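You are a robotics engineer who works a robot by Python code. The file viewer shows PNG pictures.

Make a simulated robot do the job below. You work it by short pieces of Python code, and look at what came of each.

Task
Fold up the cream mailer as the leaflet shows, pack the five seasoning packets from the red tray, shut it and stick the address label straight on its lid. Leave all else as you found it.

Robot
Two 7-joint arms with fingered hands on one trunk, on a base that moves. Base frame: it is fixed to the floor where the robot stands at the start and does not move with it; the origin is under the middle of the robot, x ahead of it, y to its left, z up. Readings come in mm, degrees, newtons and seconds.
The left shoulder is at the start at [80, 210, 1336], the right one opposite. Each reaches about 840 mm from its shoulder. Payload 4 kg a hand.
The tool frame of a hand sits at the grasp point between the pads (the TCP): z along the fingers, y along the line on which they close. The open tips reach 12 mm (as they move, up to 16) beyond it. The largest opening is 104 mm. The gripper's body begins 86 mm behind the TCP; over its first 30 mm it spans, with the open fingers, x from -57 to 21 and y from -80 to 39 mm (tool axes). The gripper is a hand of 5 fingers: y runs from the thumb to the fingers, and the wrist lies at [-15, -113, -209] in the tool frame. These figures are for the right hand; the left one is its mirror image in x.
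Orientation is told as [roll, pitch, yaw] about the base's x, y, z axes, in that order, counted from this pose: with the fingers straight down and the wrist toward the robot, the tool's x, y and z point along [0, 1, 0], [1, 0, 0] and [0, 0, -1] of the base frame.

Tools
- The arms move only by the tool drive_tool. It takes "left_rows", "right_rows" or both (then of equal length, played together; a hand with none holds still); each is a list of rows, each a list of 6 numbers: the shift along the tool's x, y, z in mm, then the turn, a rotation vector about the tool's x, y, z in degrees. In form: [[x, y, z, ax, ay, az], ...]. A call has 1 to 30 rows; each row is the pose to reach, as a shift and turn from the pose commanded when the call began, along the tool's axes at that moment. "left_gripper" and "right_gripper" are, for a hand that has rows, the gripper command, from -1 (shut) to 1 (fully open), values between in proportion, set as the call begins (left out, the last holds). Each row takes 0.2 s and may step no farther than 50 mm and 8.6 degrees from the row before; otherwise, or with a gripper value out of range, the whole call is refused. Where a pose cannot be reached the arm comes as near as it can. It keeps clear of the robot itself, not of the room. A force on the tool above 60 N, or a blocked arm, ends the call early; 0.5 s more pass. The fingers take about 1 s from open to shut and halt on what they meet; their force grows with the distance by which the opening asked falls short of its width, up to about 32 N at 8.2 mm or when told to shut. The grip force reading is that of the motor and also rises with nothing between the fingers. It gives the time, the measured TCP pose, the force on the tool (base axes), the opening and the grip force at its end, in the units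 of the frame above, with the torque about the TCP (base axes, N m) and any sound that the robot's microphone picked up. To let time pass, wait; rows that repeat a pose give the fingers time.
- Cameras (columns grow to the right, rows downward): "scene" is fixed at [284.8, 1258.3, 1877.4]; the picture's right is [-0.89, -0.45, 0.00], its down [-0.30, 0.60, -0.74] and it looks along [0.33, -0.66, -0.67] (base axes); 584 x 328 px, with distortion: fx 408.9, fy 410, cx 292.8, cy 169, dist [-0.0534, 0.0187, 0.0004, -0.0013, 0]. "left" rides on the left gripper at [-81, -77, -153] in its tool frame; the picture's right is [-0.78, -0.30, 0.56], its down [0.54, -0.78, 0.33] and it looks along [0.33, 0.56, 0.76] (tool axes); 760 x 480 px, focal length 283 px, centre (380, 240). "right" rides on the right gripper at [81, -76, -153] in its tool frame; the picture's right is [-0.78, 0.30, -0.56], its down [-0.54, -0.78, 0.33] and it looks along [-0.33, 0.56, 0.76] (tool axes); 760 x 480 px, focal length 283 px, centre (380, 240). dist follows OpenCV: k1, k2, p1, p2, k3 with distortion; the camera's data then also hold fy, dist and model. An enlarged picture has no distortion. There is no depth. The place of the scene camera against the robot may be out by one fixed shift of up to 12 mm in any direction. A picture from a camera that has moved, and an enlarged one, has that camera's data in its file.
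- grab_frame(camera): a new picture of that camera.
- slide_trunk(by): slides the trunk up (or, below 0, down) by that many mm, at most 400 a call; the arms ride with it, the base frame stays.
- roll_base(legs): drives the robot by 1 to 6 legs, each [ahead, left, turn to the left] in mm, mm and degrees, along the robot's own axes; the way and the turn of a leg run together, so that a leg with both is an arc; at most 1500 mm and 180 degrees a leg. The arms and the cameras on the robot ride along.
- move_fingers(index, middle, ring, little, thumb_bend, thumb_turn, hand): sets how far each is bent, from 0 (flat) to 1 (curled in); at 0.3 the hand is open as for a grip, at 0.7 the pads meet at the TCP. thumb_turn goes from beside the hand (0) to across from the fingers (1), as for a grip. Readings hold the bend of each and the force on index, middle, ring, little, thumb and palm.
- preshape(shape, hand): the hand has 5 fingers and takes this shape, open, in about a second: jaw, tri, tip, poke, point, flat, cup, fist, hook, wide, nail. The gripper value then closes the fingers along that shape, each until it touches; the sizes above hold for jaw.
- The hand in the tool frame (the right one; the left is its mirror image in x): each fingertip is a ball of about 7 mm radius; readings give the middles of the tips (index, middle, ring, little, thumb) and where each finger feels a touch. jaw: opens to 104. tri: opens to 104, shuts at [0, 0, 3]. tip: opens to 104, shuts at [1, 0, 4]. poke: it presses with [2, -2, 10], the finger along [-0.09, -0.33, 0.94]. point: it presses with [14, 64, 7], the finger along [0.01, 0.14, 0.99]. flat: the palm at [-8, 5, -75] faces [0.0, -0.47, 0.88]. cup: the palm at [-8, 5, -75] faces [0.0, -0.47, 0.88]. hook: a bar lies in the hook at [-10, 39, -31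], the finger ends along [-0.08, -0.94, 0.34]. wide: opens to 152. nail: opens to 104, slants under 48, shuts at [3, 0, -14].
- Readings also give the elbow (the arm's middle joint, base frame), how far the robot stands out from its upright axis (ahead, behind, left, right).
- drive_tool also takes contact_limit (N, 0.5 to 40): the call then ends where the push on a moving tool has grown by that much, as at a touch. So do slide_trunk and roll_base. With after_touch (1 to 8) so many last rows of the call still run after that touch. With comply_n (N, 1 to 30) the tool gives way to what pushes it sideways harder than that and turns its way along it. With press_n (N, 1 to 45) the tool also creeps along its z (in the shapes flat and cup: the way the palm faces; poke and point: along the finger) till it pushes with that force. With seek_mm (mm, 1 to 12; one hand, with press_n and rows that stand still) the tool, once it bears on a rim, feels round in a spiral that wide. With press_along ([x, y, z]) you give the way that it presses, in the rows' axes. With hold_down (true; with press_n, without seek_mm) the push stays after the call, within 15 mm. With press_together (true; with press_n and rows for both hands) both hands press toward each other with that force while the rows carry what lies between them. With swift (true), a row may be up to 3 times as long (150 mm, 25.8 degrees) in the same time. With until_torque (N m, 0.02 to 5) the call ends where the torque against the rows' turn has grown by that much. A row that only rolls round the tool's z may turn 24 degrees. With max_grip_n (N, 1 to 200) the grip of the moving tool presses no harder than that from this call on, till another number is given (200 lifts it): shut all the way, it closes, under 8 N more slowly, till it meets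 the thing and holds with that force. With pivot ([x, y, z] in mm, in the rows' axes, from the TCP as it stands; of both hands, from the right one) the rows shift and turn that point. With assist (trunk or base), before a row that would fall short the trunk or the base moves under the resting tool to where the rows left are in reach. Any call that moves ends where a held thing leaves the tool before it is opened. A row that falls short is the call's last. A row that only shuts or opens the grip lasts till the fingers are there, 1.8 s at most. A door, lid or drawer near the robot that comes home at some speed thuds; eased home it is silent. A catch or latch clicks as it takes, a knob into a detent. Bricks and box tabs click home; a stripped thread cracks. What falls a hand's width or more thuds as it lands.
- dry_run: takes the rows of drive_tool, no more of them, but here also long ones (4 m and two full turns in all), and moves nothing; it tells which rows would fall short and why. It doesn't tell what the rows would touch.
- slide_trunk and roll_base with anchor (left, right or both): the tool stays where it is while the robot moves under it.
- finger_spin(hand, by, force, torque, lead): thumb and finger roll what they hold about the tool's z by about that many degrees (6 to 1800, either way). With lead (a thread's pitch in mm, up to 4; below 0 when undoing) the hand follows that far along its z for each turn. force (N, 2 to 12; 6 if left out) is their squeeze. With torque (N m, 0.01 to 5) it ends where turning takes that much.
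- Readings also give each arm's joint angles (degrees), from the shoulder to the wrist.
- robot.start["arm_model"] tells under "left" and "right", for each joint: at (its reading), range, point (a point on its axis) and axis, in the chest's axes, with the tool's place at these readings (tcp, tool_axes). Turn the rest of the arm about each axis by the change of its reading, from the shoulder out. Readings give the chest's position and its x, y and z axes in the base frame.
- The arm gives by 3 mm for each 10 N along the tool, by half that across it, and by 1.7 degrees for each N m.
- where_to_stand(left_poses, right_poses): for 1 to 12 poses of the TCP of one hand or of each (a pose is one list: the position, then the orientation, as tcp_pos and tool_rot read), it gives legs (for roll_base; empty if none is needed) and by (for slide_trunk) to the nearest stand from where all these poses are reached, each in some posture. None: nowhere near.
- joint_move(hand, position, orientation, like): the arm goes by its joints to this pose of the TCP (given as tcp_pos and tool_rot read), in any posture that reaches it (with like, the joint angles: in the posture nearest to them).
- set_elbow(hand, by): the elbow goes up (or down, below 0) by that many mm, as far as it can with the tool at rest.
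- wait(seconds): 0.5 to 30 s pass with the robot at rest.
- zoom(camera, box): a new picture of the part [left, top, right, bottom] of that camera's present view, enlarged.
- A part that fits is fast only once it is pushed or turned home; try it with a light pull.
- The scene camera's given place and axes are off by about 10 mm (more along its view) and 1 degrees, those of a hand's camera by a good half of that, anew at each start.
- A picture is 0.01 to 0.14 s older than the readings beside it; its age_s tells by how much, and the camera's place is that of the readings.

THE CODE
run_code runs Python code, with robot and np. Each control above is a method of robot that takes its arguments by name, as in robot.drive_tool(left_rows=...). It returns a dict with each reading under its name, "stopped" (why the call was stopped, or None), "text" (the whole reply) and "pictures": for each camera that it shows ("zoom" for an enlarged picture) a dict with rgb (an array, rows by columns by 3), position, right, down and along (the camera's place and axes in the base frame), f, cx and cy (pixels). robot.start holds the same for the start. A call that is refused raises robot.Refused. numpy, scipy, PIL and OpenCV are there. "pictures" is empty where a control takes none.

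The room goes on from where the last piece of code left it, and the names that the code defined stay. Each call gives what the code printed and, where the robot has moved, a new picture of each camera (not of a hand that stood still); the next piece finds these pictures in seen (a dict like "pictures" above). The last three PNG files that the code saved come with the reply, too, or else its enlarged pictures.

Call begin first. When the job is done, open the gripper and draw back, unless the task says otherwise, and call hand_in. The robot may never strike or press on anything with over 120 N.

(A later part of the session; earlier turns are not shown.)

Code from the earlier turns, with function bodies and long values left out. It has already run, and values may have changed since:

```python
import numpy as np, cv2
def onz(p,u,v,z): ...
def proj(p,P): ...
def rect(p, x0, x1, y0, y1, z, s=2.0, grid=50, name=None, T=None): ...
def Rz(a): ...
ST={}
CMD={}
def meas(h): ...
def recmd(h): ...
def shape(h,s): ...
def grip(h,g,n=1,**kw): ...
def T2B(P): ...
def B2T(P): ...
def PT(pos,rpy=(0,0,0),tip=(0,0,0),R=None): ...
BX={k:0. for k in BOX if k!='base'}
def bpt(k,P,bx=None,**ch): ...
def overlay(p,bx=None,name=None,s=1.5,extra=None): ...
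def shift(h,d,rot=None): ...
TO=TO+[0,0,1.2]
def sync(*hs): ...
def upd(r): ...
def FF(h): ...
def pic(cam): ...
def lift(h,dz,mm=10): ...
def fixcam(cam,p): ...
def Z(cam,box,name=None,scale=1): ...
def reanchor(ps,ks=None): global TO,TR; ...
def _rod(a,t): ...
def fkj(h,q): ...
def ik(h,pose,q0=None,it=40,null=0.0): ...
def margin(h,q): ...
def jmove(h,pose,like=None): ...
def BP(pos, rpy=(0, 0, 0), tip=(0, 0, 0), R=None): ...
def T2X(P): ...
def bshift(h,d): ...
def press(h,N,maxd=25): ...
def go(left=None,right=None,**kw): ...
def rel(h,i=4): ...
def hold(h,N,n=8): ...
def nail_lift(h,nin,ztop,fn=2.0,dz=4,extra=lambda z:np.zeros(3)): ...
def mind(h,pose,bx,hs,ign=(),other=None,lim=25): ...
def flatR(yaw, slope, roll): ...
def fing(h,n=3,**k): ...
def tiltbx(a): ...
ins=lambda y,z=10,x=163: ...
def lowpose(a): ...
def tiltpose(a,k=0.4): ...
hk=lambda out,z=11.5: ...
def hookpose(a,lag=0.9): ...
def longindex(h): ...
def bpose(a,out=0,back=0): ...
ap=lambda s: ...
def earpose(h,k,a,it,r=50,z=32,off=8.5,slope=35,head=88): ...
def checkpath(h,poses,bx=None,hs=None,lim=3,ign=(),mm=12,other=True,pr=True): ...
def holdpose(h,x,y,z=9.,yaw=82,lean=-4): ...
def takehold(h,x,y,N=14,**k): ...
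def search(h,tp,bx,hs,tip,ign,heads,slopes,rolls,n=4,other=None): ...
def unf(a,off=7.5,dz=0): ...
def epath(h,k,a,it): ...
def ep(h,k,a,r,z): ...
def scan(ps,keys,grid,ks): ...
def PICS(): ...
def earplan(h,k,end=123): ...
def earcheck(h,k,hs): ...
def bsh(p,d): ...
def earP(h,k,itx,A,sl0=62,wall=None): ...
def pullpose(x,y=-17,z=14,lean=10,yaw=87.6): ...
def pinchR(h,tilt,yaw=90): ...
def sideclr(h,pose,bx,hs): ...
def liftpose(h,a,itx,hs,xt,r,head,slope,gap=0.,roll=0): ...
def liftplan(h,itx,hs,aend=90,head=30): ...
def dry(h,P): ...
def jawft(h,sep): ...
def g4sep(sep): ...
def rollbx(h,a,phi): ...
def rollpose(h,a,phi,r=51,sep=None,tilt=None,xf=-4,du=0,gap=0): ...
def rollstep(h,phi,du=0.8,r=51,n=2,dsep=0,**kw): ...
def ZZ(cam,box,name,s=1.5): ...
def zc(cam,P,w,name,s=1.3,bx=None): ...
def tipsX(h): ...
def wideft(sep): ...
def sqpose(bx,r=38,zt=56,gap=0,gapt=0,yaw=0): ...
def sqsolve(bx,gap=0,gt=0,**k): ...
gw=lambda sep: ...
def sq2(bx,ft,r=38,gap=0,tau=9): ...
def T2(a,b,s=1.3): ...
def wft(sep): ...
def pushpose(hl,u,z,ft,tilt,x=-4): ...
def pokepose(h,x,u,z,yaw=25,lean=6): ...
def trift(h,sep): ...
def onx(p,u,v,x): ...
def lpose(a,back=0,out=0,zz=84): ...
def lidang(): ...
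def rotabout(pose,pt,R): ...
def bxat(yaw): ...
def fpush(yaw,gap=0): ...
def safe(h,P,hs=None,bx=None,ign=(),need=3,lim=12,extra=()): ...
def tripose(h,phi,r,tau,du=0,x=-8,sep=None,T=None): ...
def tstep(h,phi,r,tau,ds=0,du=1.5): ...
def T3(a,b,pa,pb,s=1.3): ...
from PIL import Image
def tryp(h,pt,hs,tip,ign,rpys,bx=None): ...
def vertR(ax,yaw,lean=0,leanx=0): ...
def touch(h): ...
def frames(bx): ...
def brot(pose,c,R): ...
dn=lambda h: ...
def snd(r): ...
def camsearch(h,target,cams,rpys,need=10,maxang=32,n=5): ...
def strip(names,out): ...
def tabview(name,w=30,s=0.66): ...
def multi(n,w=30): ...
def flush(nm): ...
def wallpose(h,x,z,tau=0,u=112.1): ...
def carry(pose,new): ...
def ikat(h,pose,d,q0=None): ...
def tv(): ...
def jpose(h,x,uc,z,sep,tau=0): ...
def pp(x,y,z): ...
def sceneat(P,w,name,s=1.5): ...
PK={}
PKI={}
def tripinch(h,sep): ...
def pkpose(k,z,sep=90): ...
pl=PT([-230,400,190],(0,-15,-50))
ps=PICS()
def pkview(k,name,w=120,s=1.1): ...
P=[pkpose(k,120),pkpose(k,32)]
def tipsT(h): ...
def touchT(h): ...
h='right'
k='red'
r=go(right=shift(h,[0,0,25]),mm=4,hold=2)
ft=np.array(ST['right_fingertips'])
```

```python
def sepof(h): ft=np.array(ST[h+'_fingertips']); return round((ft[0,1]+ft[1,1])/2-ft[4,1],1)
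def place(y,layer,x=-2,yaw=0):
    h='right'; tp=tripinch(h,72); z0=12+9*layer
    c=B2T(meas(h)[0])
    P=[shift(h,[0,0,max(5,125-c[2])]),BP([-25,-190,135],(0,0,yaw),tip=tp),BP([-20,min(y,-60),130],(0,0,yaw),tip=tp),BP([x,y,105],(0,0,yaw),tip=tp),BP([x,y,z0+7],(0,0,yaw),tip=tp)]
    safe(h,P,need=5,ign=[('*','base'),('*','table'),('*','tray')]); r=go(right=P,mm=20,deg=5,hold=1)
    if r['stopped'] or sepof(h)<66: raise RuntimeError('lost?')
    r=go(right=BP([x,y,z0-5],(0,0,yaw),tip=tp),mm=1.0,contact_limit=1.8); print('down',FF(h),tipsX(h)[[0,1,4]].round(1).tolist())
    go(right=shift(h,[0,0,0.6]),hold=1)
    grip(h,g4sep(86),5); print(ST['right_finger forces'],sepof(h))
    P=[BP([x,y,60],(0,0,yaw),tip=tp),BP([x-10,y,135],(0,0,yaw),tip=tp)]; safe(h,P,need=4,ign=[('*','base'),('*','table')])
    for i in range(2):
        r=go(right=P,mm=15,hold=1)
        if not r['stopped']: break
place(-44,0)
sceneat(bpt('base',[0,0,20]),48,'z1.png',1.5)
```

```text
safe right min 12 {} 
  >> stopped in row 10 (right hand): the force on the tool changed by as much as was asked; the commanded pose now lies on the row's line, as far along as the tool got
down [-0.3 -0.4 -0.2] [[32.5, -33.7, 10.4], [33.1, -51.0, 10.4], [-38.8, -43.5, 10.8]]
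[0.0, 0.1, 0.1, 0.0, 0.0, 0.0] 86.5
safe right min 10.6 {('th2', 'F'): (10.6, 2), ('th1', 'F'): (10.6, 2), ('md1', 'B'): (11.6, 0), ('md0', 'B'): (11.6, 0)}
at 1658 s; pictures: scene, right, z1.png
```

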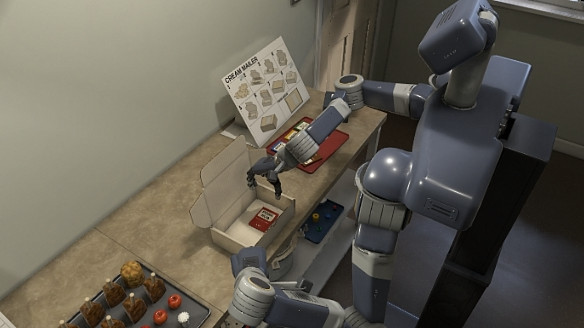

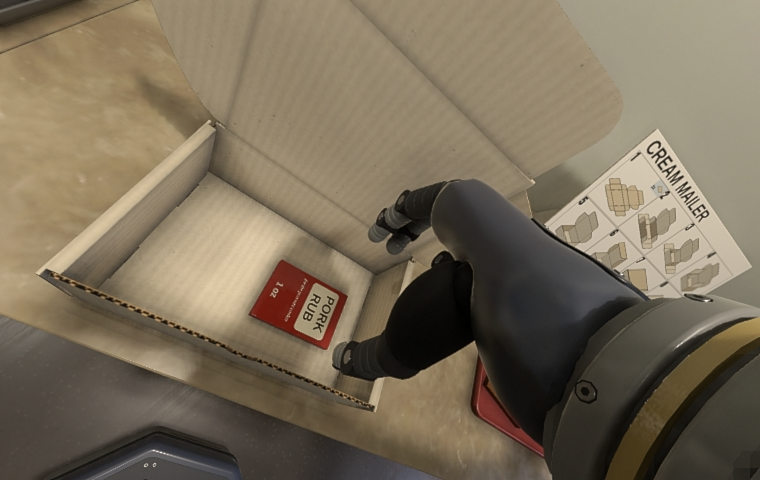

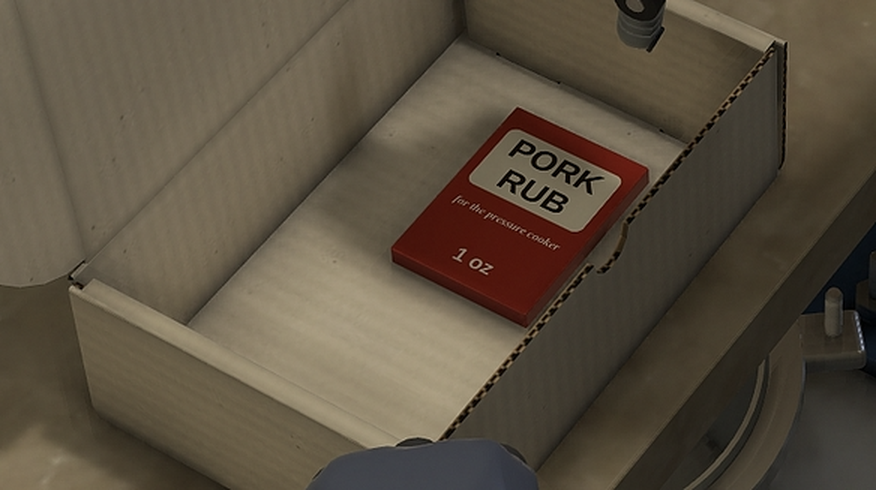

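```python
p=pic('right'); print([T2X(B2T(onz(p,u,v,TO[2]+11.5))).round(1).tolist() for u,v in((281,261),(347,292),(327,349),(251,315))])
PK['red']=None
def tohover(k,yaw=None,sep=87,z=32):
    h='right'; d=PKI[k]; yw=d['yaw'] if yaw is None else yaw; tp=tripinch(h,sep)
    P=[BP([-30,-190,145],(0,0,0),tip=tp),PT([d['c'][0]-10,d['c'][1],120],(0,0,yw),tip=tp),PT([d['c'][0],d['c'][1],z],(0,0,yw),tip=tp)]
    safe(h,P,need=5); go(right=P,mm=28,deg=7,hold=2)
def pick(k,yaw=None,sep=87,off=(0,0)):
    h='right'; d=PKI[k]; yw=d['yaw'] if yaw is None else yaw; tp=tripinch(h,sep)
    q=lambda z: PT([d['c'][0]+off[0],d['c'][1]+off[1],z],(0,0,yw),tip=tp)
    go(right=q(20),mm=8,hold=1)
    r=go(right=q(5),mm=1.0,contact_limit=2.0); tz=tipsT(h)[[0,1,4],2]; print('down',FF(h),ST['right_finger forces'],tipsT(h)[[0,1,4]].round(1).tolist())
    if tz.min()>13.5: print('stopped high'); return False
    go(right=shift(h,[0,0,0.7]),hold=1)
    r=go(right=[CMD[h]]*4,right_gripper=g4sep(60),max_grip_n=9); print(FF(h),ST['right_finger forces'],'sep',sepof(h))
    r=go(right=shift(h,[0,0,25]),mm=4,hold=2); print(r['stopped'],FF(h),ST['right_finger forces'],'sep',sepof(h))
    return sepof(h)>68 and min(ST['right_finger forces'][i] for i in(0,1,4))>1.5
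tohover('brown'); pkview('brown','z0.png')
ok=pick('brown'); ZZ('right',[230,170,470,400],'z1.png',0.9)
if ok: PK['brown']=None; place(45,0)
```

```text
[[22.3, 2.2, 11.5], [28.2, -78.0, 11.5], [-35.7, -80.6, 11.5], [-36.8, 1.1, 11.5]]
safe right min 8.7 {('ix2', 'tray'): (8.7, 43), ('md2', 'tray'): (9.6, 43), ('th2', 'tray'): (9.6, 43)} 
  >> stopped in row 13 (right hand): the force on the tool changed by as much as was asked; the commanded pose now lies on the row's line, as far along as the tool got
down [ 0.3 -0.2  0.3] [0.0, 0.0, 0.0, 0.0, 0.0, 0.0] [[28.2, -373.2, 10.8], [21.6, -390.8, 11.7], [-55.8, -351.0, 11.3]]
[-0.   0.   0.1] [4.5, 4.5, 0.1, 0.0, 9.1, 0.0] sep 73.4
None [-0.4 -0.4 -0.1] [4.5, 4.5, 0.0, 0.1, 8.9, 0.1] sep 73.4
safe right min 11.8 {('th1', 'F'): (11.8, 62)} 
  >> stopped in row 11 (right hand): the force on the tool changed by as much as was asked; the commanded pose now lies on the row's line, as far along as the tool got
down [-0.3 -0.   0.2] [[32.3, 53.0, 9.6], [31.3, 35.7, 10.4], [-41.6, 43.7, 11.0]]
[0.0, 0.1, 0.0, 0.0, 0.0, 0.0] 86.7
safe right min 10.3 {('th2', 'F'): (10.3, 3), ('th1', 'F'): (10.3, 2)}
at 1687 s; pictures: scene, right, z0.png, z1.png
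```

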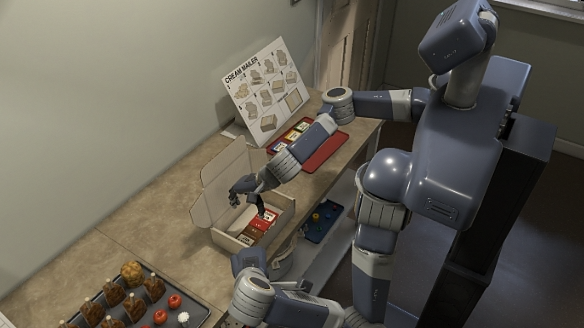

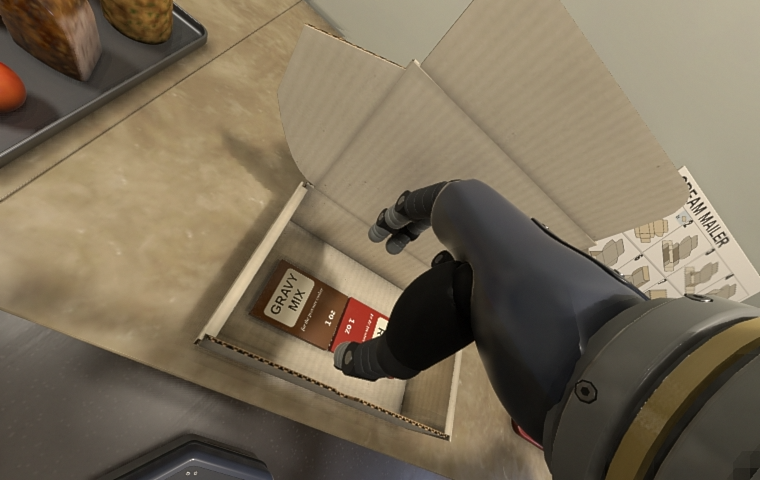

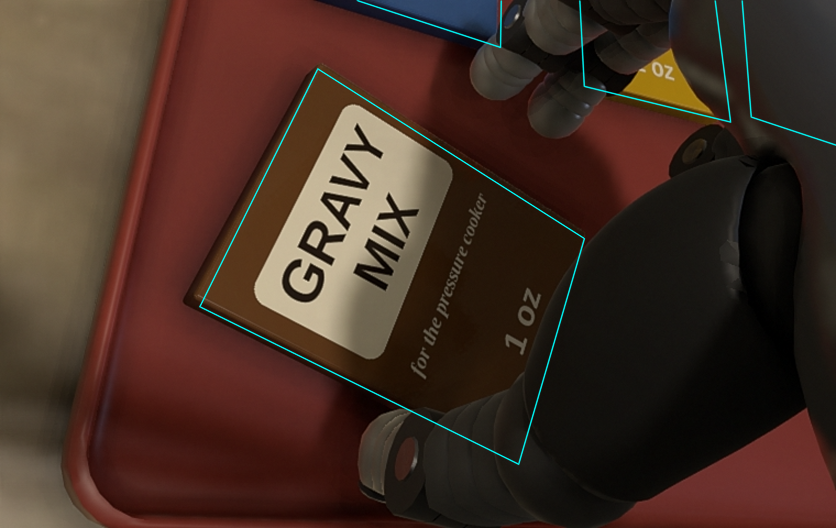

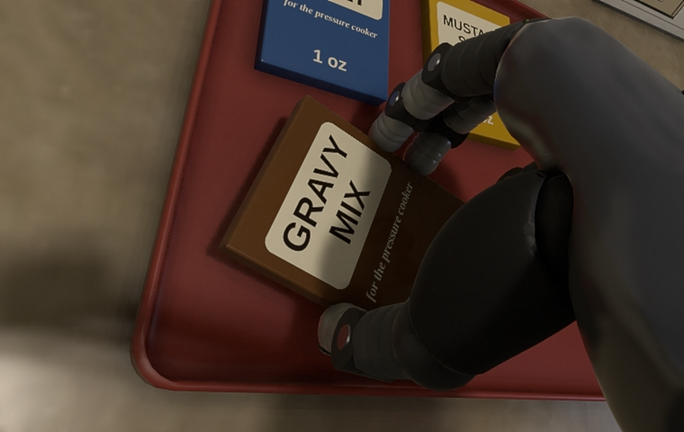

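```python
zc('right',bpt('base',[-5,10,10]),70,'z0.png',1.0)
h='right'; grip(h,g4sep(44),3)
def drag(k,to,yaw1=None,N=2.5,grab=(-8,0)):
    h='right'; d=PKI[k]; tp=tripinch(h,44); c=d['c'][:2]+np.array(grab); yw=d['yaw']; y1=yw if yaw1 is None else yaw1
    go(right=PT([*c,26],(0,0,yw),tip=tp),mm=12,hold=1)
    r=go(right=[CMD[h]]*8,press_n=N); print('on',FF(h),ST['right_finger forces'],tipsT(h)[[0,1,4],2].round(1))
    z=B2T(CMD[h][0]+CMD[h][1]@tp)[2]
    r=go(right=PT([to[0]+grab[0],to[1]+grab[1],z],(0,0,y1),tip=tp),mm=4,deg=2,press_n=N); print('dragged',FF(h),ST['right_finger forces'],tipsT(h)[[0,1,4]].round(1).tolist())
    lift(h,30,mm=6)
k='yellow'; d=PKI[k]; tp=tripinch(h,44)
P=[BP([-30,-190,145],(0,0,0),tip=tp),PT([60,-448,120],(0,0,0),tip=tp),PT([79,-448,40],(0,0,0),tip=tp)]; safe(h,P,need=5); go(right=P,mm=28,hold=1)
drag('yellow',(5,-448))
go(right=PT([0,-520,130],(0,0,0),tip=tp),mm=20,hold=2)
pD=pic('right'); zD=zc('right',[50,-440,10],220,None); Image.fromarray(rect(zD,-110,190,-620,-290,12,s=3,grid=25,T=T2B)).save('z1.png')
```

```text
safe right min 12 {} 
on [-0.  -0.1  0.7] [1.0, 0.1, 0.0, 0.0, 2.6, 0.0] [18.6 19.5 19.6]
dragged [0.4 0.2 0.2] [0.1, 0.0, 0.1, 0.1, 0.1, 0.0] [[17.8, -440.4, 12.8], [17.9, -458.4, 13.7], [-27.4, -449.9, 13.9]]
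at 1705 s; pictures: scene, right, z0.png, z1.png
```

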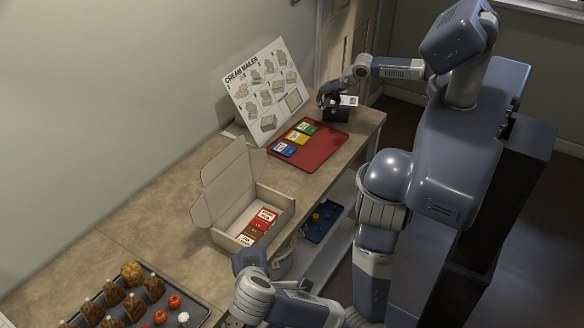

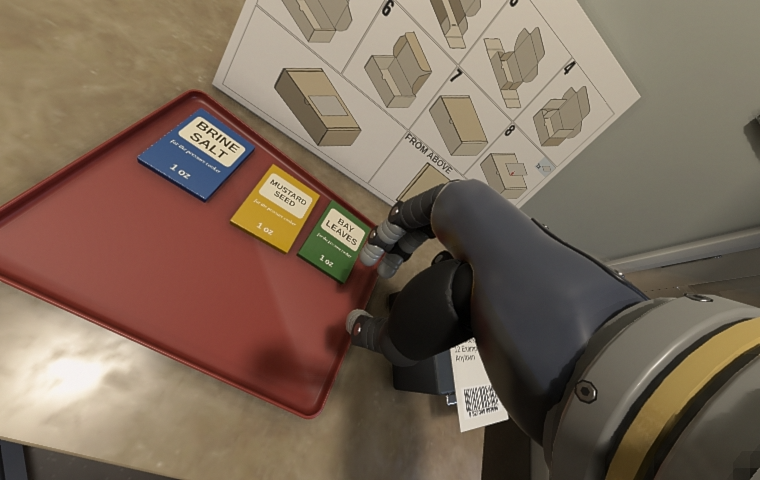

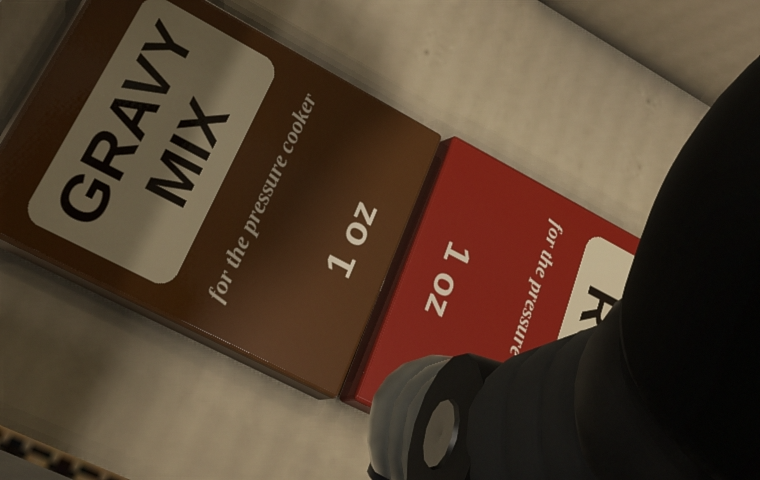

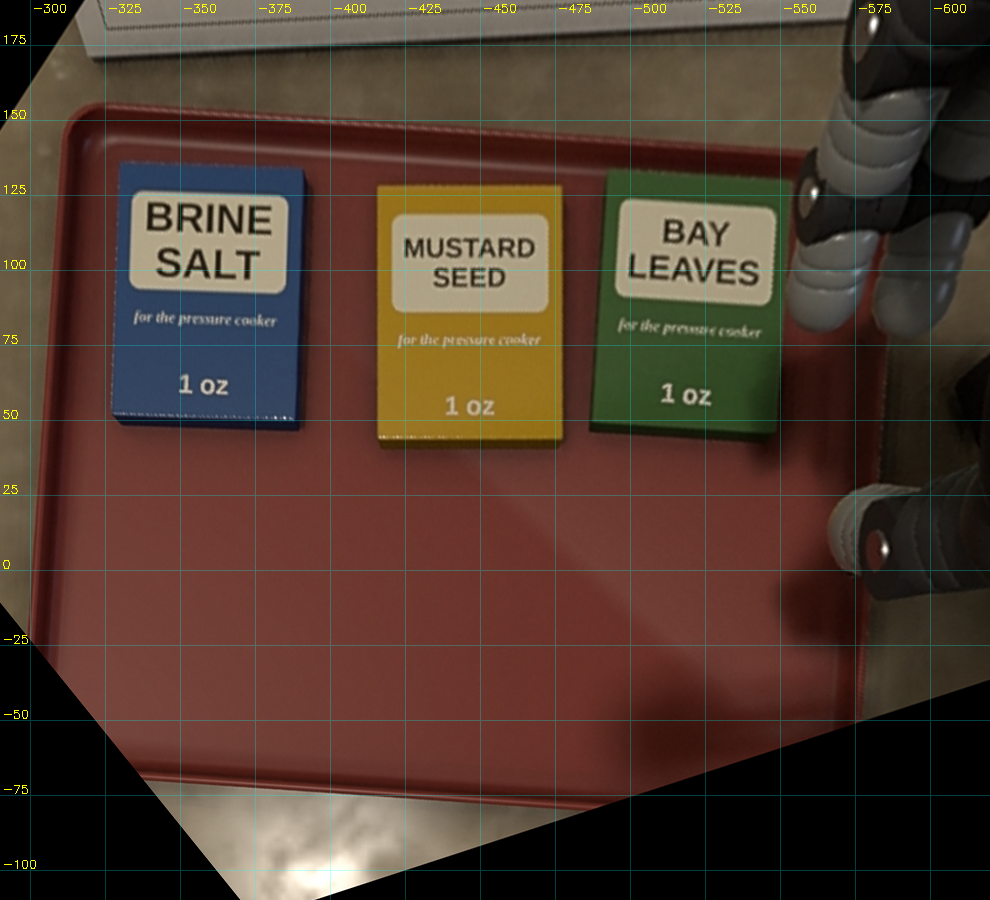

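```python
def setpk(k,c,yaw):
    PKI[k].update(c=np.array([*c,12.]),yaw=yaw); R=Rz(yaw); PK[k]=np.array([R@np.array([a*42.3,b_*30.7,0])+[*c,12] for a,b_ in((1,1),(1,-1),(-1,-1),(-1,1))])
setpk('yellow',(86.3,-446.5),0.3); setpk('green',(89.5,-520.2),-3.7); setpk('blue',(92.8,-359.4),-1.9)
h='right'; grip(h,g4sep(80),3); print(sepof(h)); tp=tripinch(h,80)
q=lambda X,Y,z,yw: PT([X,Y,z],(0,0,90+yw),tip=tp)
P=[q(40,-450,130,-45),q(88,-443.5,90,0.3),q(88,-443.5,30,0.3)]; safe(h,P,need=5,extra=[q(88,-438,9,0.3)]); go(right=P,mm=20,deg=7,hold=2)
print(tipsT(h)[[0,1,4]].round(1).tolist()); pkview('yellow','z0.png')
r=go(right=q(88,-443.5,8,0.3),mm=1.0,contact_limit=1.5); print('down',FF(h),ST['right_finger forces'],tipsT(h)[[0,1,4]].round(1).tolist(),touchT(h))
pkview('yellow','z1.png'); sceneat(np.array([88,-447,20.]),25,'z2.png',1.5)
```

```text
81.2
safe right min 6.3 {('md2', 'tray'): (6.3, 29), ('ix2', 'tray'): (6.6, 29), ('th2', 'tray'): (7.9, 29)} right hand would fall short: row 2, 3, 4 (row 2: joint 4 at its end (1 is at the shoulder); short by 5.0 mm and 3.0 degrees; the last pose is in reach with the trunk moved by -150.0 mm; with assist the robot looks for a place from which the rows are in reach)
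right fingertips at the last pose, as no
Traceback (most recent call last):
  File "code225", line 6, in <module>
    P=[q(40,-450,130,-45),q(88,-443.5,90,0.3),q(88,-443.5,30,0.3)]; safe(h,P,need=5,extra=[q(88,-438,9,0.3)]); go(right=P,mm=20,deg=7,hold=2)
                                                                    ~~~~^^^^^^^^^^^^^^^^^^^^^^^^^^^^^^^^^^^^^
  File "code152", line 11, in safe
    if m<need or not ok: raise RuntimeError('path not safe')
                         ^^^^^^^^^^^^^^^^^^^^^^^^^^^^^^^^^^^
RuntimeError: path not safe
at 1706 s; pictures: scene, right
```

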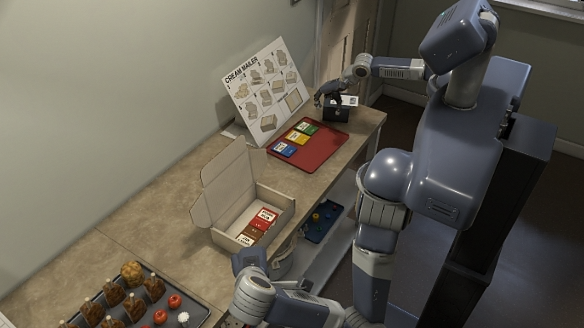

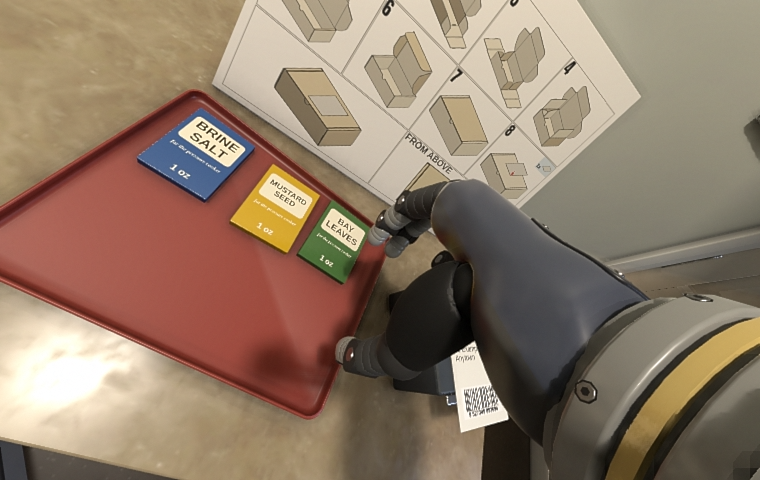

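```python
seq=[q(88,-443.5,10,0.3),q(88,-443.5,90,0.3),q(90,-520,10,-3.7),q(90,-520,90,-3.7),q(93,-359,10,-2),BP([0,-44,20],(0,0,0)),BP([0,44,20],(0,0,0)),BP([0,44,130],(0,0,0)),BP([0,-44,130],(0,0,0))]
for d in([60,0,0],[60,0,-60],[100,0,0],[60,-60,0],[80,-60,-40],[100,-60,0],[100,-100,0]):
    print(d,[(round(e),round(m)) for q_,e,m in[ikat('right',p,d) for p in seq]])
print(B2T(np.array(ST['chest position'])),ST['stands out'])
```

```text
[60, 0, 0] [(0, 20), (0, 22), (8, 2), (0, 13), (0, 32), (0, 31), (0, 31), (0, 15), (0, 13)]
[60, 0, -60] [(0, 23), (0, 19), (0, 8), (0, 14), (0, 29), (0, 21), (0, 22), (0, 8), (0, 7)]
[100, 0, 0] [(0, 27), (0, 23), (0, 21), (0, 19), (0, 33), (0, 27), (0, 27), (0, 11), (0, 9)]
[60, -60, 0] [(0, 30), (0, 26), (0, 18), (0, 22), (0, 36), (0, 31), (0, 35), (0, 20), (0, 14)]
[80, -60, -40] [(0, 28), (0, 25), (0, 25), (0, 21), (0, 34), (0, 22), (0, 27), (0, 13), (0, 6)]
[100, -60, 0] [(0, 30), (0, 27), (0, 27), (0, 24), (0, 36), (0, 26), (0, 30), (0, 15), (0, 10)]
[100, -100, 0] [(0, 33), (0, 30), (0, 30), (0, 27), (0, 38), (0, 27), (0, 34), (0, 19), (0, 12)]
[-526.9 -118.2  425.4] [600.0, 270.0, 552.0, 563.0]
at 1706 s; pictures: none, as the robot has not moved
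```

```python
h='right'; P=[PT([-70,-340,170],(0,0,20),tip=tp)]; safe(h,P,need=10); go(right=P,mm=28)
r=upd(robot.roll_base(legs=[[60,-80,0]])); print(r['stopped'],[l for l in r['text'].split('\n') if not l.startswith(('left','right','time','chest','stands','trunk'))])
upd(robot.wait(seconds=.5)); recmd('left'); recmd('right')
ps=PICS(); reanchor(ps)
P=[q(40,-450,130,-45),q(88,-443.5,90,0.3),q(88,-443.5,30,0.3)]; safe(h,P,need=5,extra=[q(88,-438,9,0.3)]); go(right=P,mm=20,deg=7,hold=2)
print(tipsT(h)[[0,1,4]].round(1).tolist()); pkview('yellow','z0.png')
sceneat(np.array([88,-447,20.]),25,'z2.png',1.5)
```

```text
safe right min 12 {} 
None ['robot x, y, heading: [324.8, 410.6, -6.0]']
fit {'x': -42.7, 'y': 12.9, 'yaw': 1.3} score 0.47 n 800
TO [809.7 565.4 861.7] yaw -5.3400348080380535
safe right min 6.3 {('md2', 'tray'): (6.3, 25), ('ix2', 'tray'): (6.6, 25), ('th2', 'tray'): (7.9, 25)} 
[[77.9, -402.1, 29.0], [96.2, -401.9, 28.7], [87.9, -483.2, 30.5]]
at 1714 s; pictures: scene, right, left, z0.png, z2.png
```

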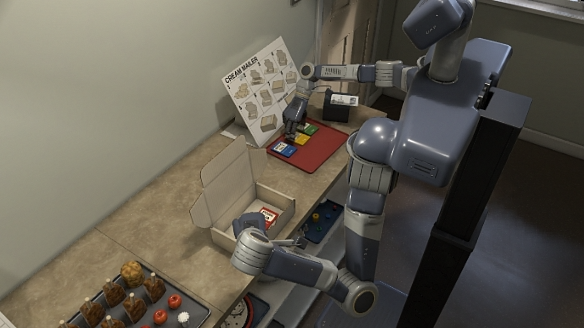

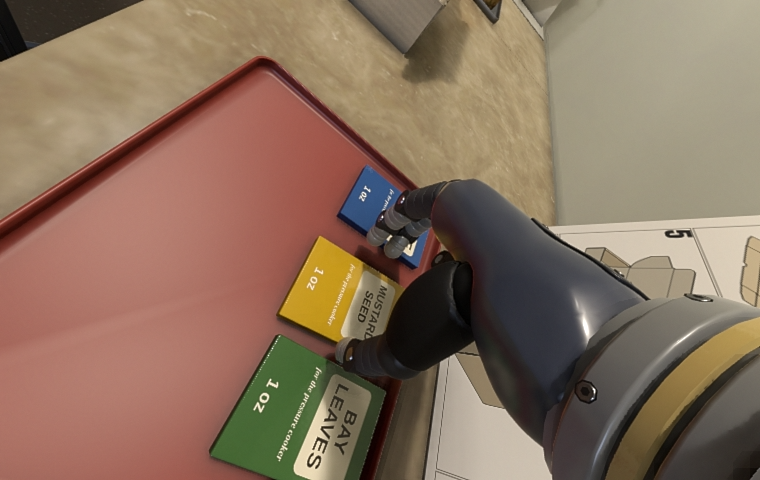

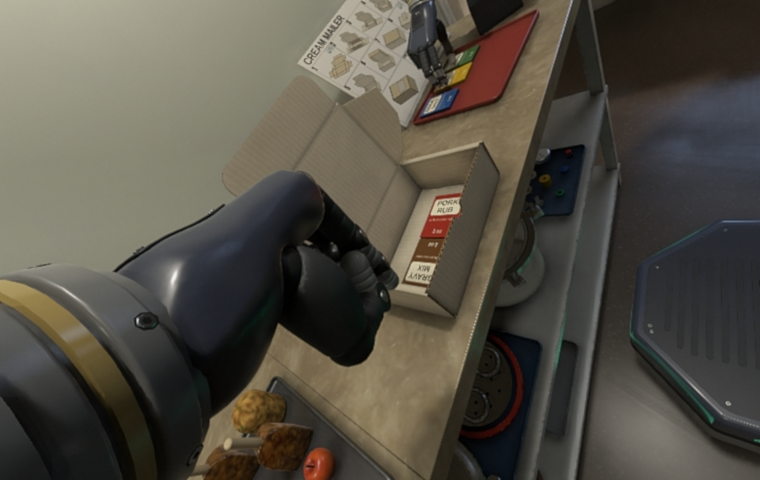

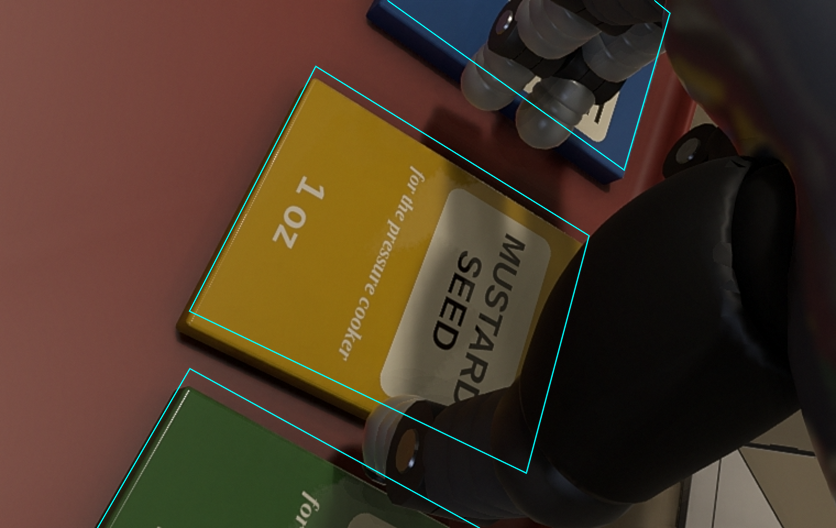

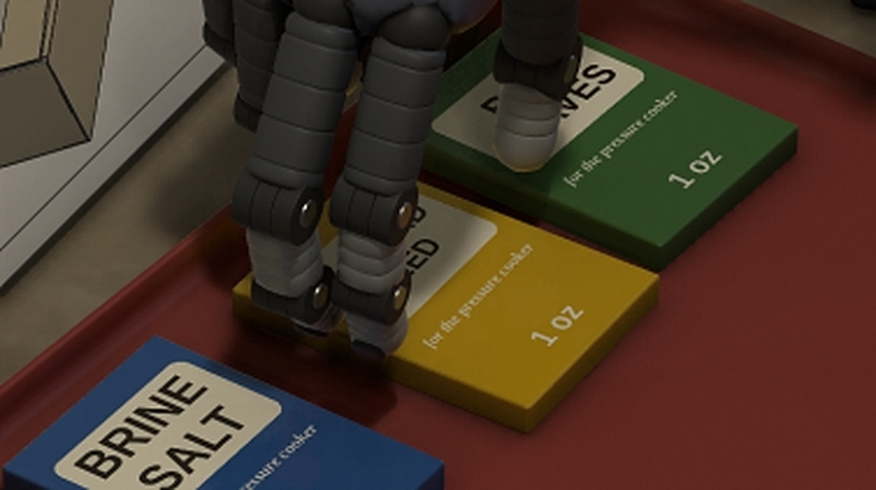

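```python
zz=pkview('yellow','z0.png')
obs=[B2T(onz(zz,u/1.1,v/1.1,TO[2]+12)) for u,v in((314,78),(187,321),(187,387))]; d=np.mean([obs[0]-PK['yellow'][3],obs[1]-PK['yellow'][2],obs[2]-PK['green'][3]],0); print(np.round(obs,1),d)
for k in('yellow','green','blue'): setpk(k,PKI[k]['c'][:2]+d[:2],PKI[k]['yaw'])
Yc=-443.5+d[1]
go(right=q(88,Yc,21,0.3),mm=4,hold=1)
r=go(right=q(88,Yc,8,0.3),mm=1.0,contact_limit=1.5); print('down',FF(h),ST['right_finger forces'],tipsT(h)[[0,1,4]].round(1).tolist(),touchT(h))
pkview('yellow','z0.png'); sceneat(np.array([88,-447,20.]),25,'z2.png',1.5)
```

```text
[[  44.9 -418.9   12. ]
 [  44.7 -479.3   12. ]
 [  50.5 -490.    12. ]] [ 0.9 -2.7 -0. ]
  >> stopped in row 5 (right hand): the force on the tool changed by as much as was asked; the commanded pose now lies on the row's line, as far along as the tool got
down [ 0.3 -0.1 -0.1] [0.0, 0.1, 0.1, 0.0, 0.0, 0.0] [[78.7, -406.8, 18.5], [97.0, -406.5, 18.3], [88.6, -487.8, 20.0]] []
at 1716 s; pictures: scene, right, z0.png, z2.png
```

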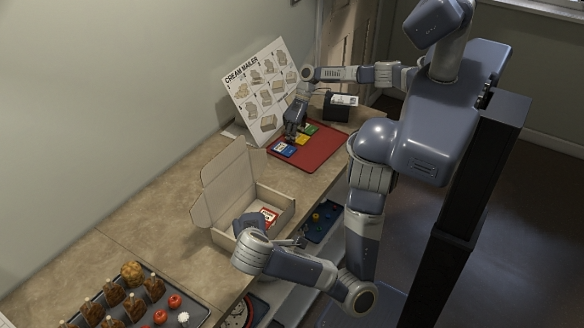

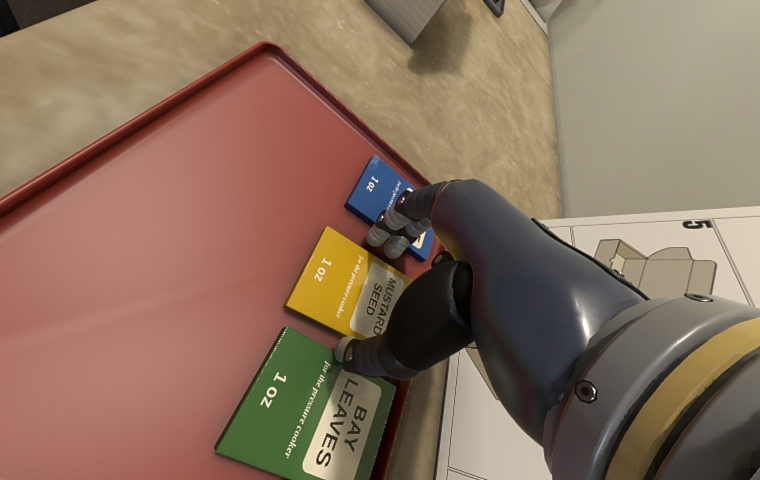

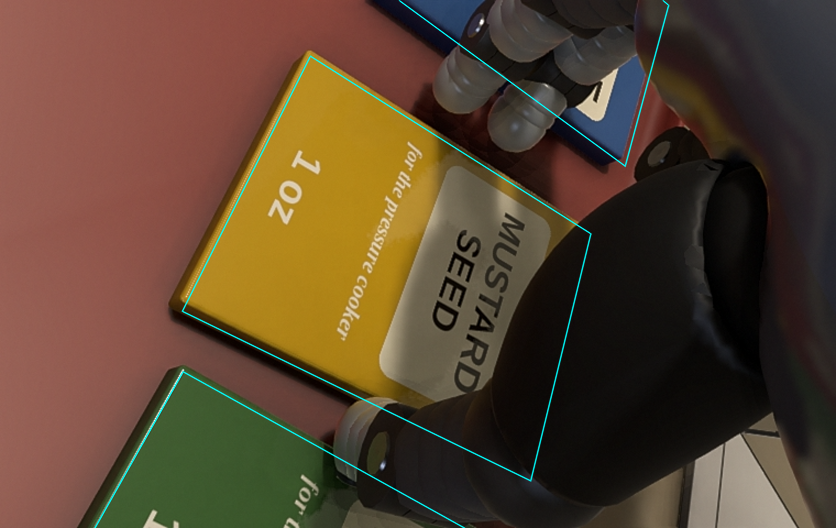

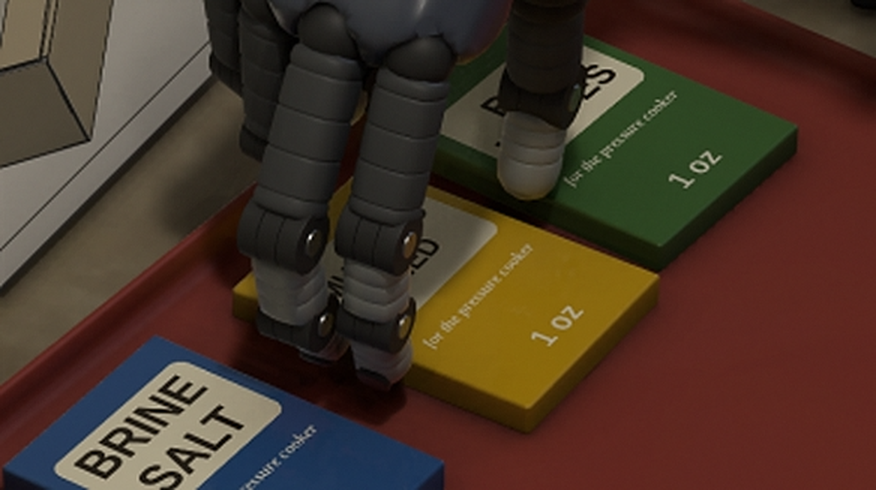

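```python
def down(h,dz=10,lim=1.5):
    r=go(**{h:shift(h,[0,0,-dz])},mm=0.8,contact_limit=lim); print('down',FF(h),ST[h+'_finger forces'],tipsT(h)[[0,1,4]].round(1).tolist(),touchT(h)); return tipsT(h)[[0,1,4],2]
h='right'
for dy in(3,2.5,2.5):
    go(right=shift(h,[0,dy,0.2]),mm=1,hold=1); tz=down(h)
    if tz.min()<12.3: break
pkview('yellow','z0.png'); sceneat(np.array([88,-447,20.]),25,'z2.png',1.5)
```

```text
>> stopped in row 3 (right hand): the force on the tool changed by as much as was asked; the commanded pose now lies on the row's line, as far along as the tool got
down [-0.2  0.6  0.4] [0.1, 0.1, 0.0, 0.0, 0.0, 0.0] [[79.8, -404.1, 18.3], [98.1, -403.8, 18.0], [89.8, -485.1, 19.8]] []
  >> stopped in row 13 (right hand): the force on the tool changed by as much as was asked; the commanded pose now lies on the row's line, as far along as the tool got
down [0.3 0.3 1. ] [0.1, 0.2, 0.0, 0.0, 0.1, 0.0] [[78.3, -400.2, 11.8], [96.6, -399.9, 11.5], [88.3, -481.2, 13.1]] []
at 1723 s; pictures: scene, right, z0.png, z2.png
```

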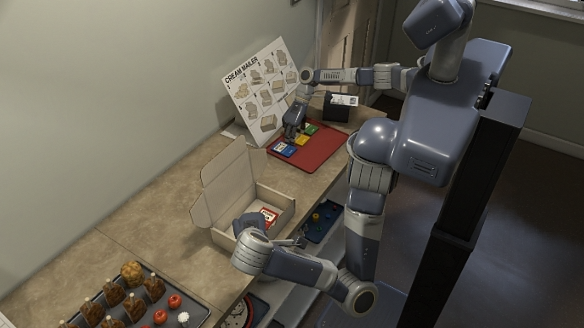

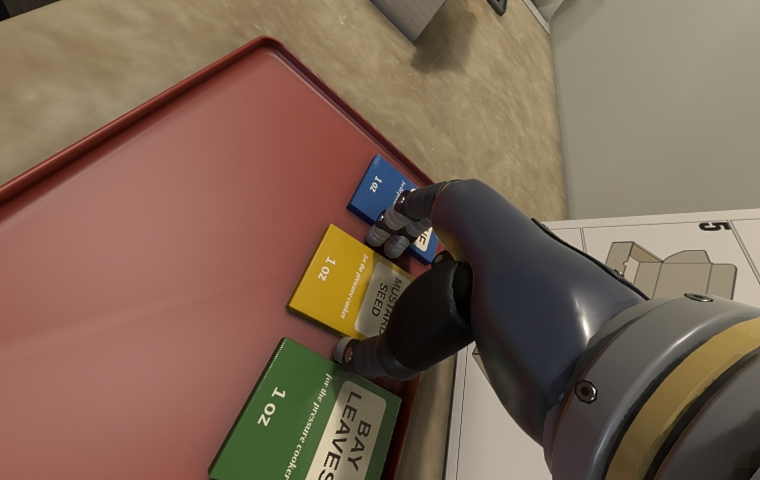

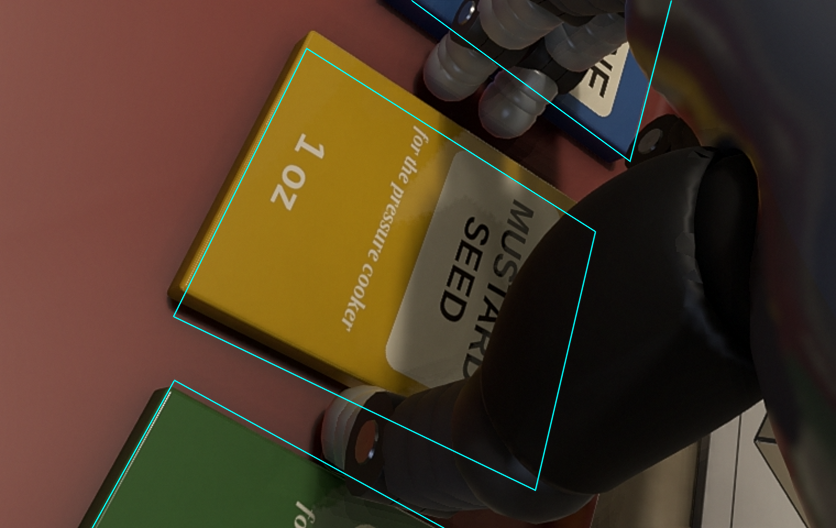

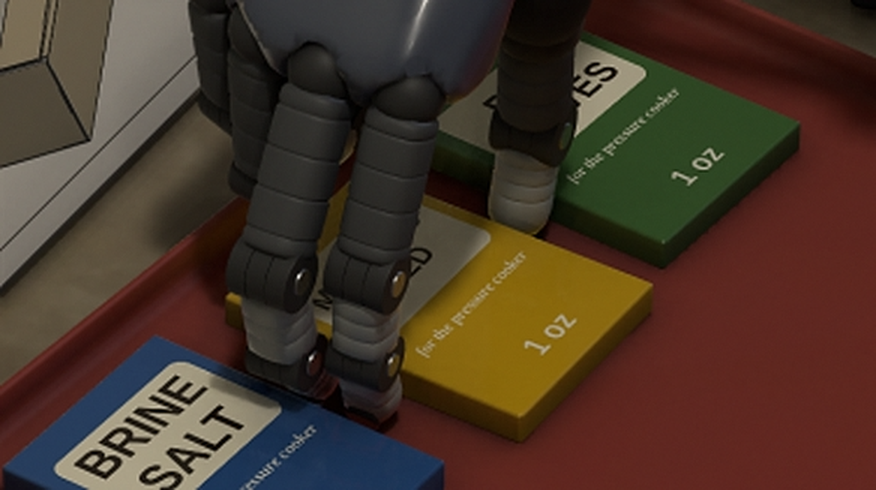

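```python
def closelift():
    h='right'; go(right=shift(h,[0,0,0.5]),hold=1)
    r=go(right=[CMD[h]]*4,right_gripper=g4sep(60),max_grip_n=9); print(FF(h),ST['right_finger forces'],'sep',sepof(h))
    r=go(right=shift(h,[0,0,28]),mm=4,hold=2); print(r['stopped'],FF(h),ST['right_finger forces'],'sep',sepof(h))
    return sepof(h)>68 and min(ST['right_finger forces'][i] for i in(0,1,4))>1.5
ok=closelift(); sceneat(np.array([88,-447,30.]),25,'z0.png',1.3)
if ok:
    PK['yellow']=None
    P=[shift('right',[-20,0,60]),PT([20,-400,130],(0,0,45),tip=tp)]; safe('right',P,need=8); go(right=P,mm=18,deg=5)
    place(-43,1); sceneat(bpt('base',[0,0,20]),48,'z1.png',1.5)
```

```text
[-0.1  0.2  0.1] [4.4, 4.1, 0.0, 0.1, 8.5, 0.0] sep 71.7
None [-0.4  0.3  0.2] [4.2, 4.1, 0.1, 0.0, 8.2, 0.0] sep 71.7
safe right min 12 {} 
safe right min 12 {} 
  >> stopped in row 10 (right hand): the force on the tool changed by as much as was asked; the commanded pose now lies on the row's line, as far along as the tool got
down [0.2 0.2 1.2] [[30.9, -34.1, 19.6], [32.1, -51.5, 18.9], [-40.4, -42.5, 19.5]]
[0.1, 0.1, 0.0, 0.0, 0.0, 0.0] 86.8
safe right min 9.9 {('th2', 'F'): (9.9, 2), ('th1', 'F'): (9.9, 2)}
at 1743 s; pictures: scene, right, z0.png, z1.png
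```

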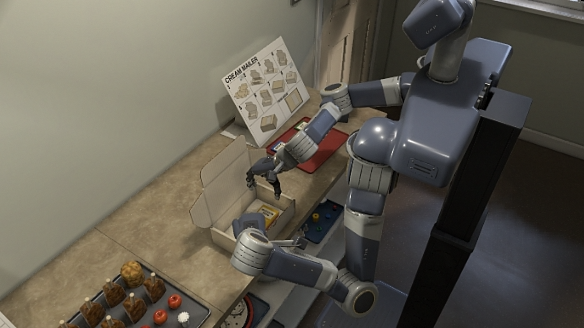

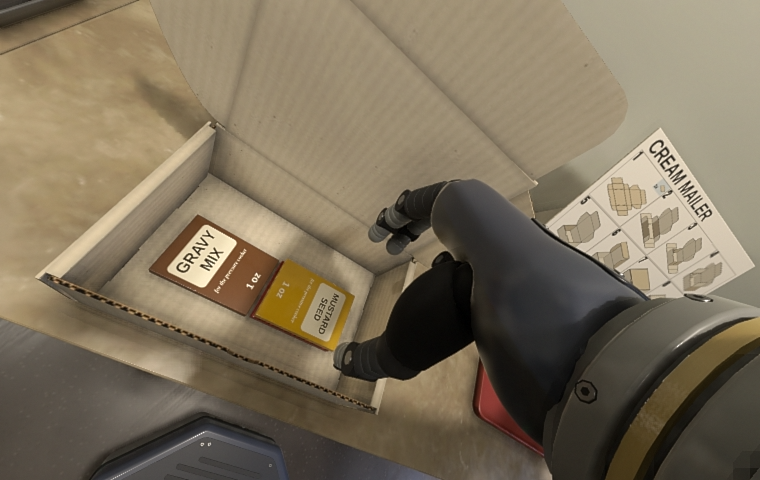

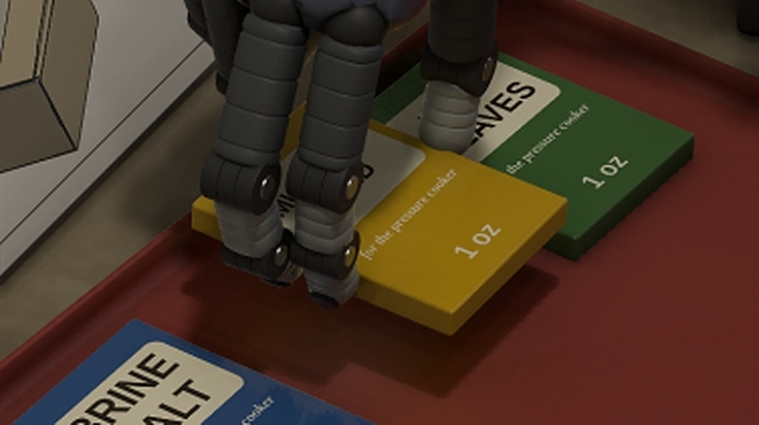

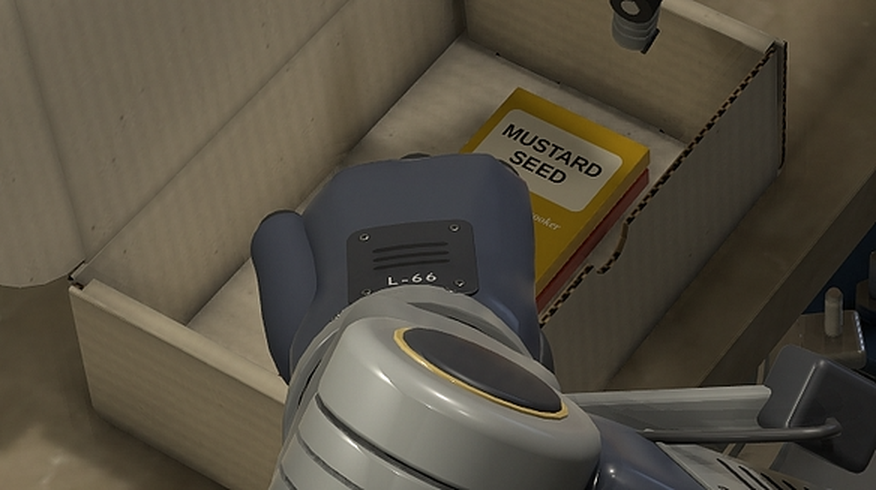

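```python
pl=PT([-190,300,200],(0,-15,-50)); safe('left',[pl],need=15,lim=20); go(left=pl,mm=25)
h='right'; grip(h,g4sep(83),3); print(sepof(h)); tp=tripinch(h,83)
setpk('green',PKI['green']['c'][:2]+[0,-1],-3.7); c=PKI['green']['c']
P=[BP([-30,-190,145],(0,0,0),tip=tp),q(30,-470,130,-45),q(c[0],c[1]+2,90,-3.7),q(c[0],c[1]+2,30,-3.7)]; safe(h,P,need=5,extra=[q(c[0],c[1]+2,9,-3.7)]); go(right=P,mm=25,deg=7,hold=2)
print(tipsT(h)[[0,1,4]].round(1).tolist()); zz=pkview('green','z0.png')
```

```text
safe left min 20 {} 
83.2
safe right min 6.2 {('ix2', 'tray'): (6.2, 62), ('md2', 'tray'): (6.6, 62), ('th2', 'tray'): (8.1, 62)} 
[[83.7, -481.1, 28.2], [101.8, -481.8, 28.6], [87.0, -564.5, 30.1]]
at 1753 s; pictures: scene, right, left, z0.png
```

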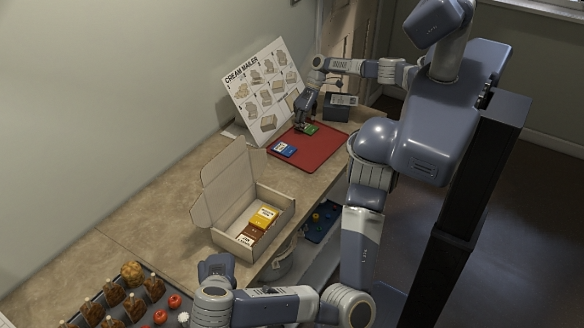

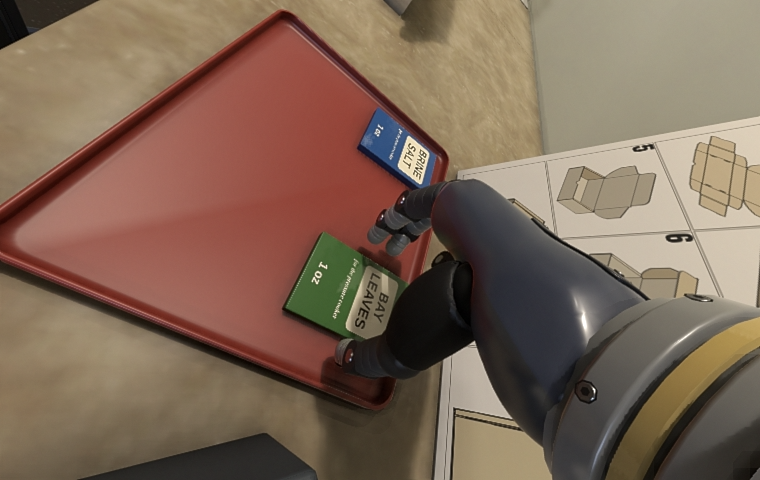

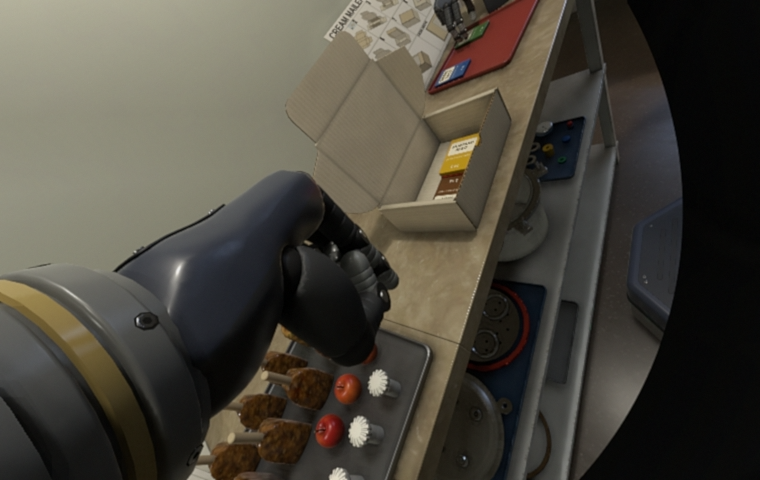

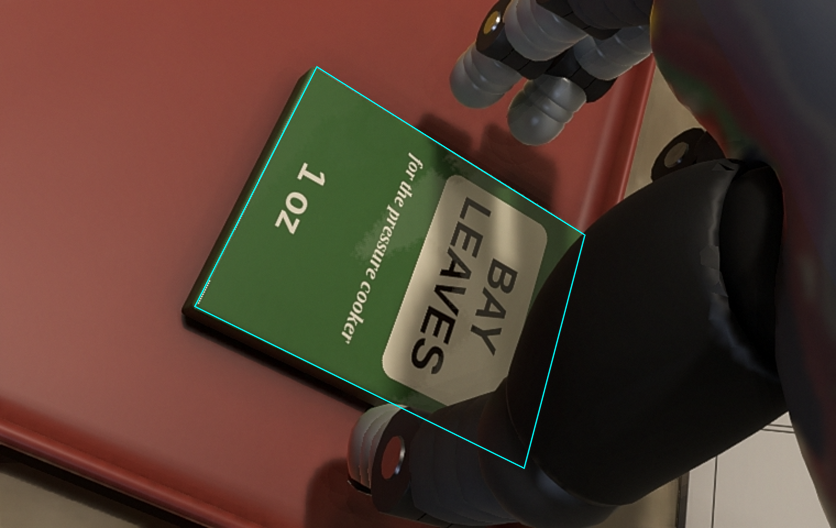

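```python
h='right'; go(right=q(c[0],c[1]+2,21,-3.7),mm=5,hold=1); tz=down(h,14)
if tz.min()<13:
    ok=closelift(); sceneat(np.array([88,-520,30.]),25,'z0.png',1.3)
    if ok:
        PK['green']=None
        P=[shift('right',[-20,0,60]),PT([20,-440,130],(0,0,45),tip=tp)]; safe('right',P,need=8); go(right=P,mm=18,deg=5)
        place(45,1); sceneat(bpt('base',[0,0,20]),48,'z1.png',1.5)
```

```text
>> stopped in row 15 (right hand): the force on the tool changed by as much as was asked; the commanded pose now lies on the row's line, as far along as the tool got
down [ 0.7 -0.2  1.6] [0.1, 1.3, 0.0, 0.2, 0.0, 0.1] [[83.5, -480.4, 9.3], [102.3, -482.7, 10.0], [86.8, -563.9, 11.1]] [None, [104.9, -482.6, 2.5], None, None, None]
[-0.2  0.2  0.1] [4.5, 4.0, 0.0, 0.1, 8.5, 0.0] sep 71.1
None [ 0.3  0.1 -0. ] [4.6, 4.1, 0.1, 0.1, 8.6, 0.0] sep 71.1
safe right min 12 {} 
safe right min 12 {} 
  >> stopped in row 12 (right hand): the force on the tool changed by as much as was asked; the commanded pose now lies on the row's line, as far along as the tool got
down [ 0.1 -0.9  0.2] [[33.2, 52.9, 18.2], [32.4, 36.4, 19.0], [-38.8, 44.6, 20.7]]
[0.1, 0.0, 0.0, 0.1, 0.0, 0.0] 87.3
safe right min 10.5 {('th2', 'F'): (10.5, 2), ('th1', 'F'): (10.5, 2)}
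at 1780 s; pictures: scene, right, z0.png, z1.png
```

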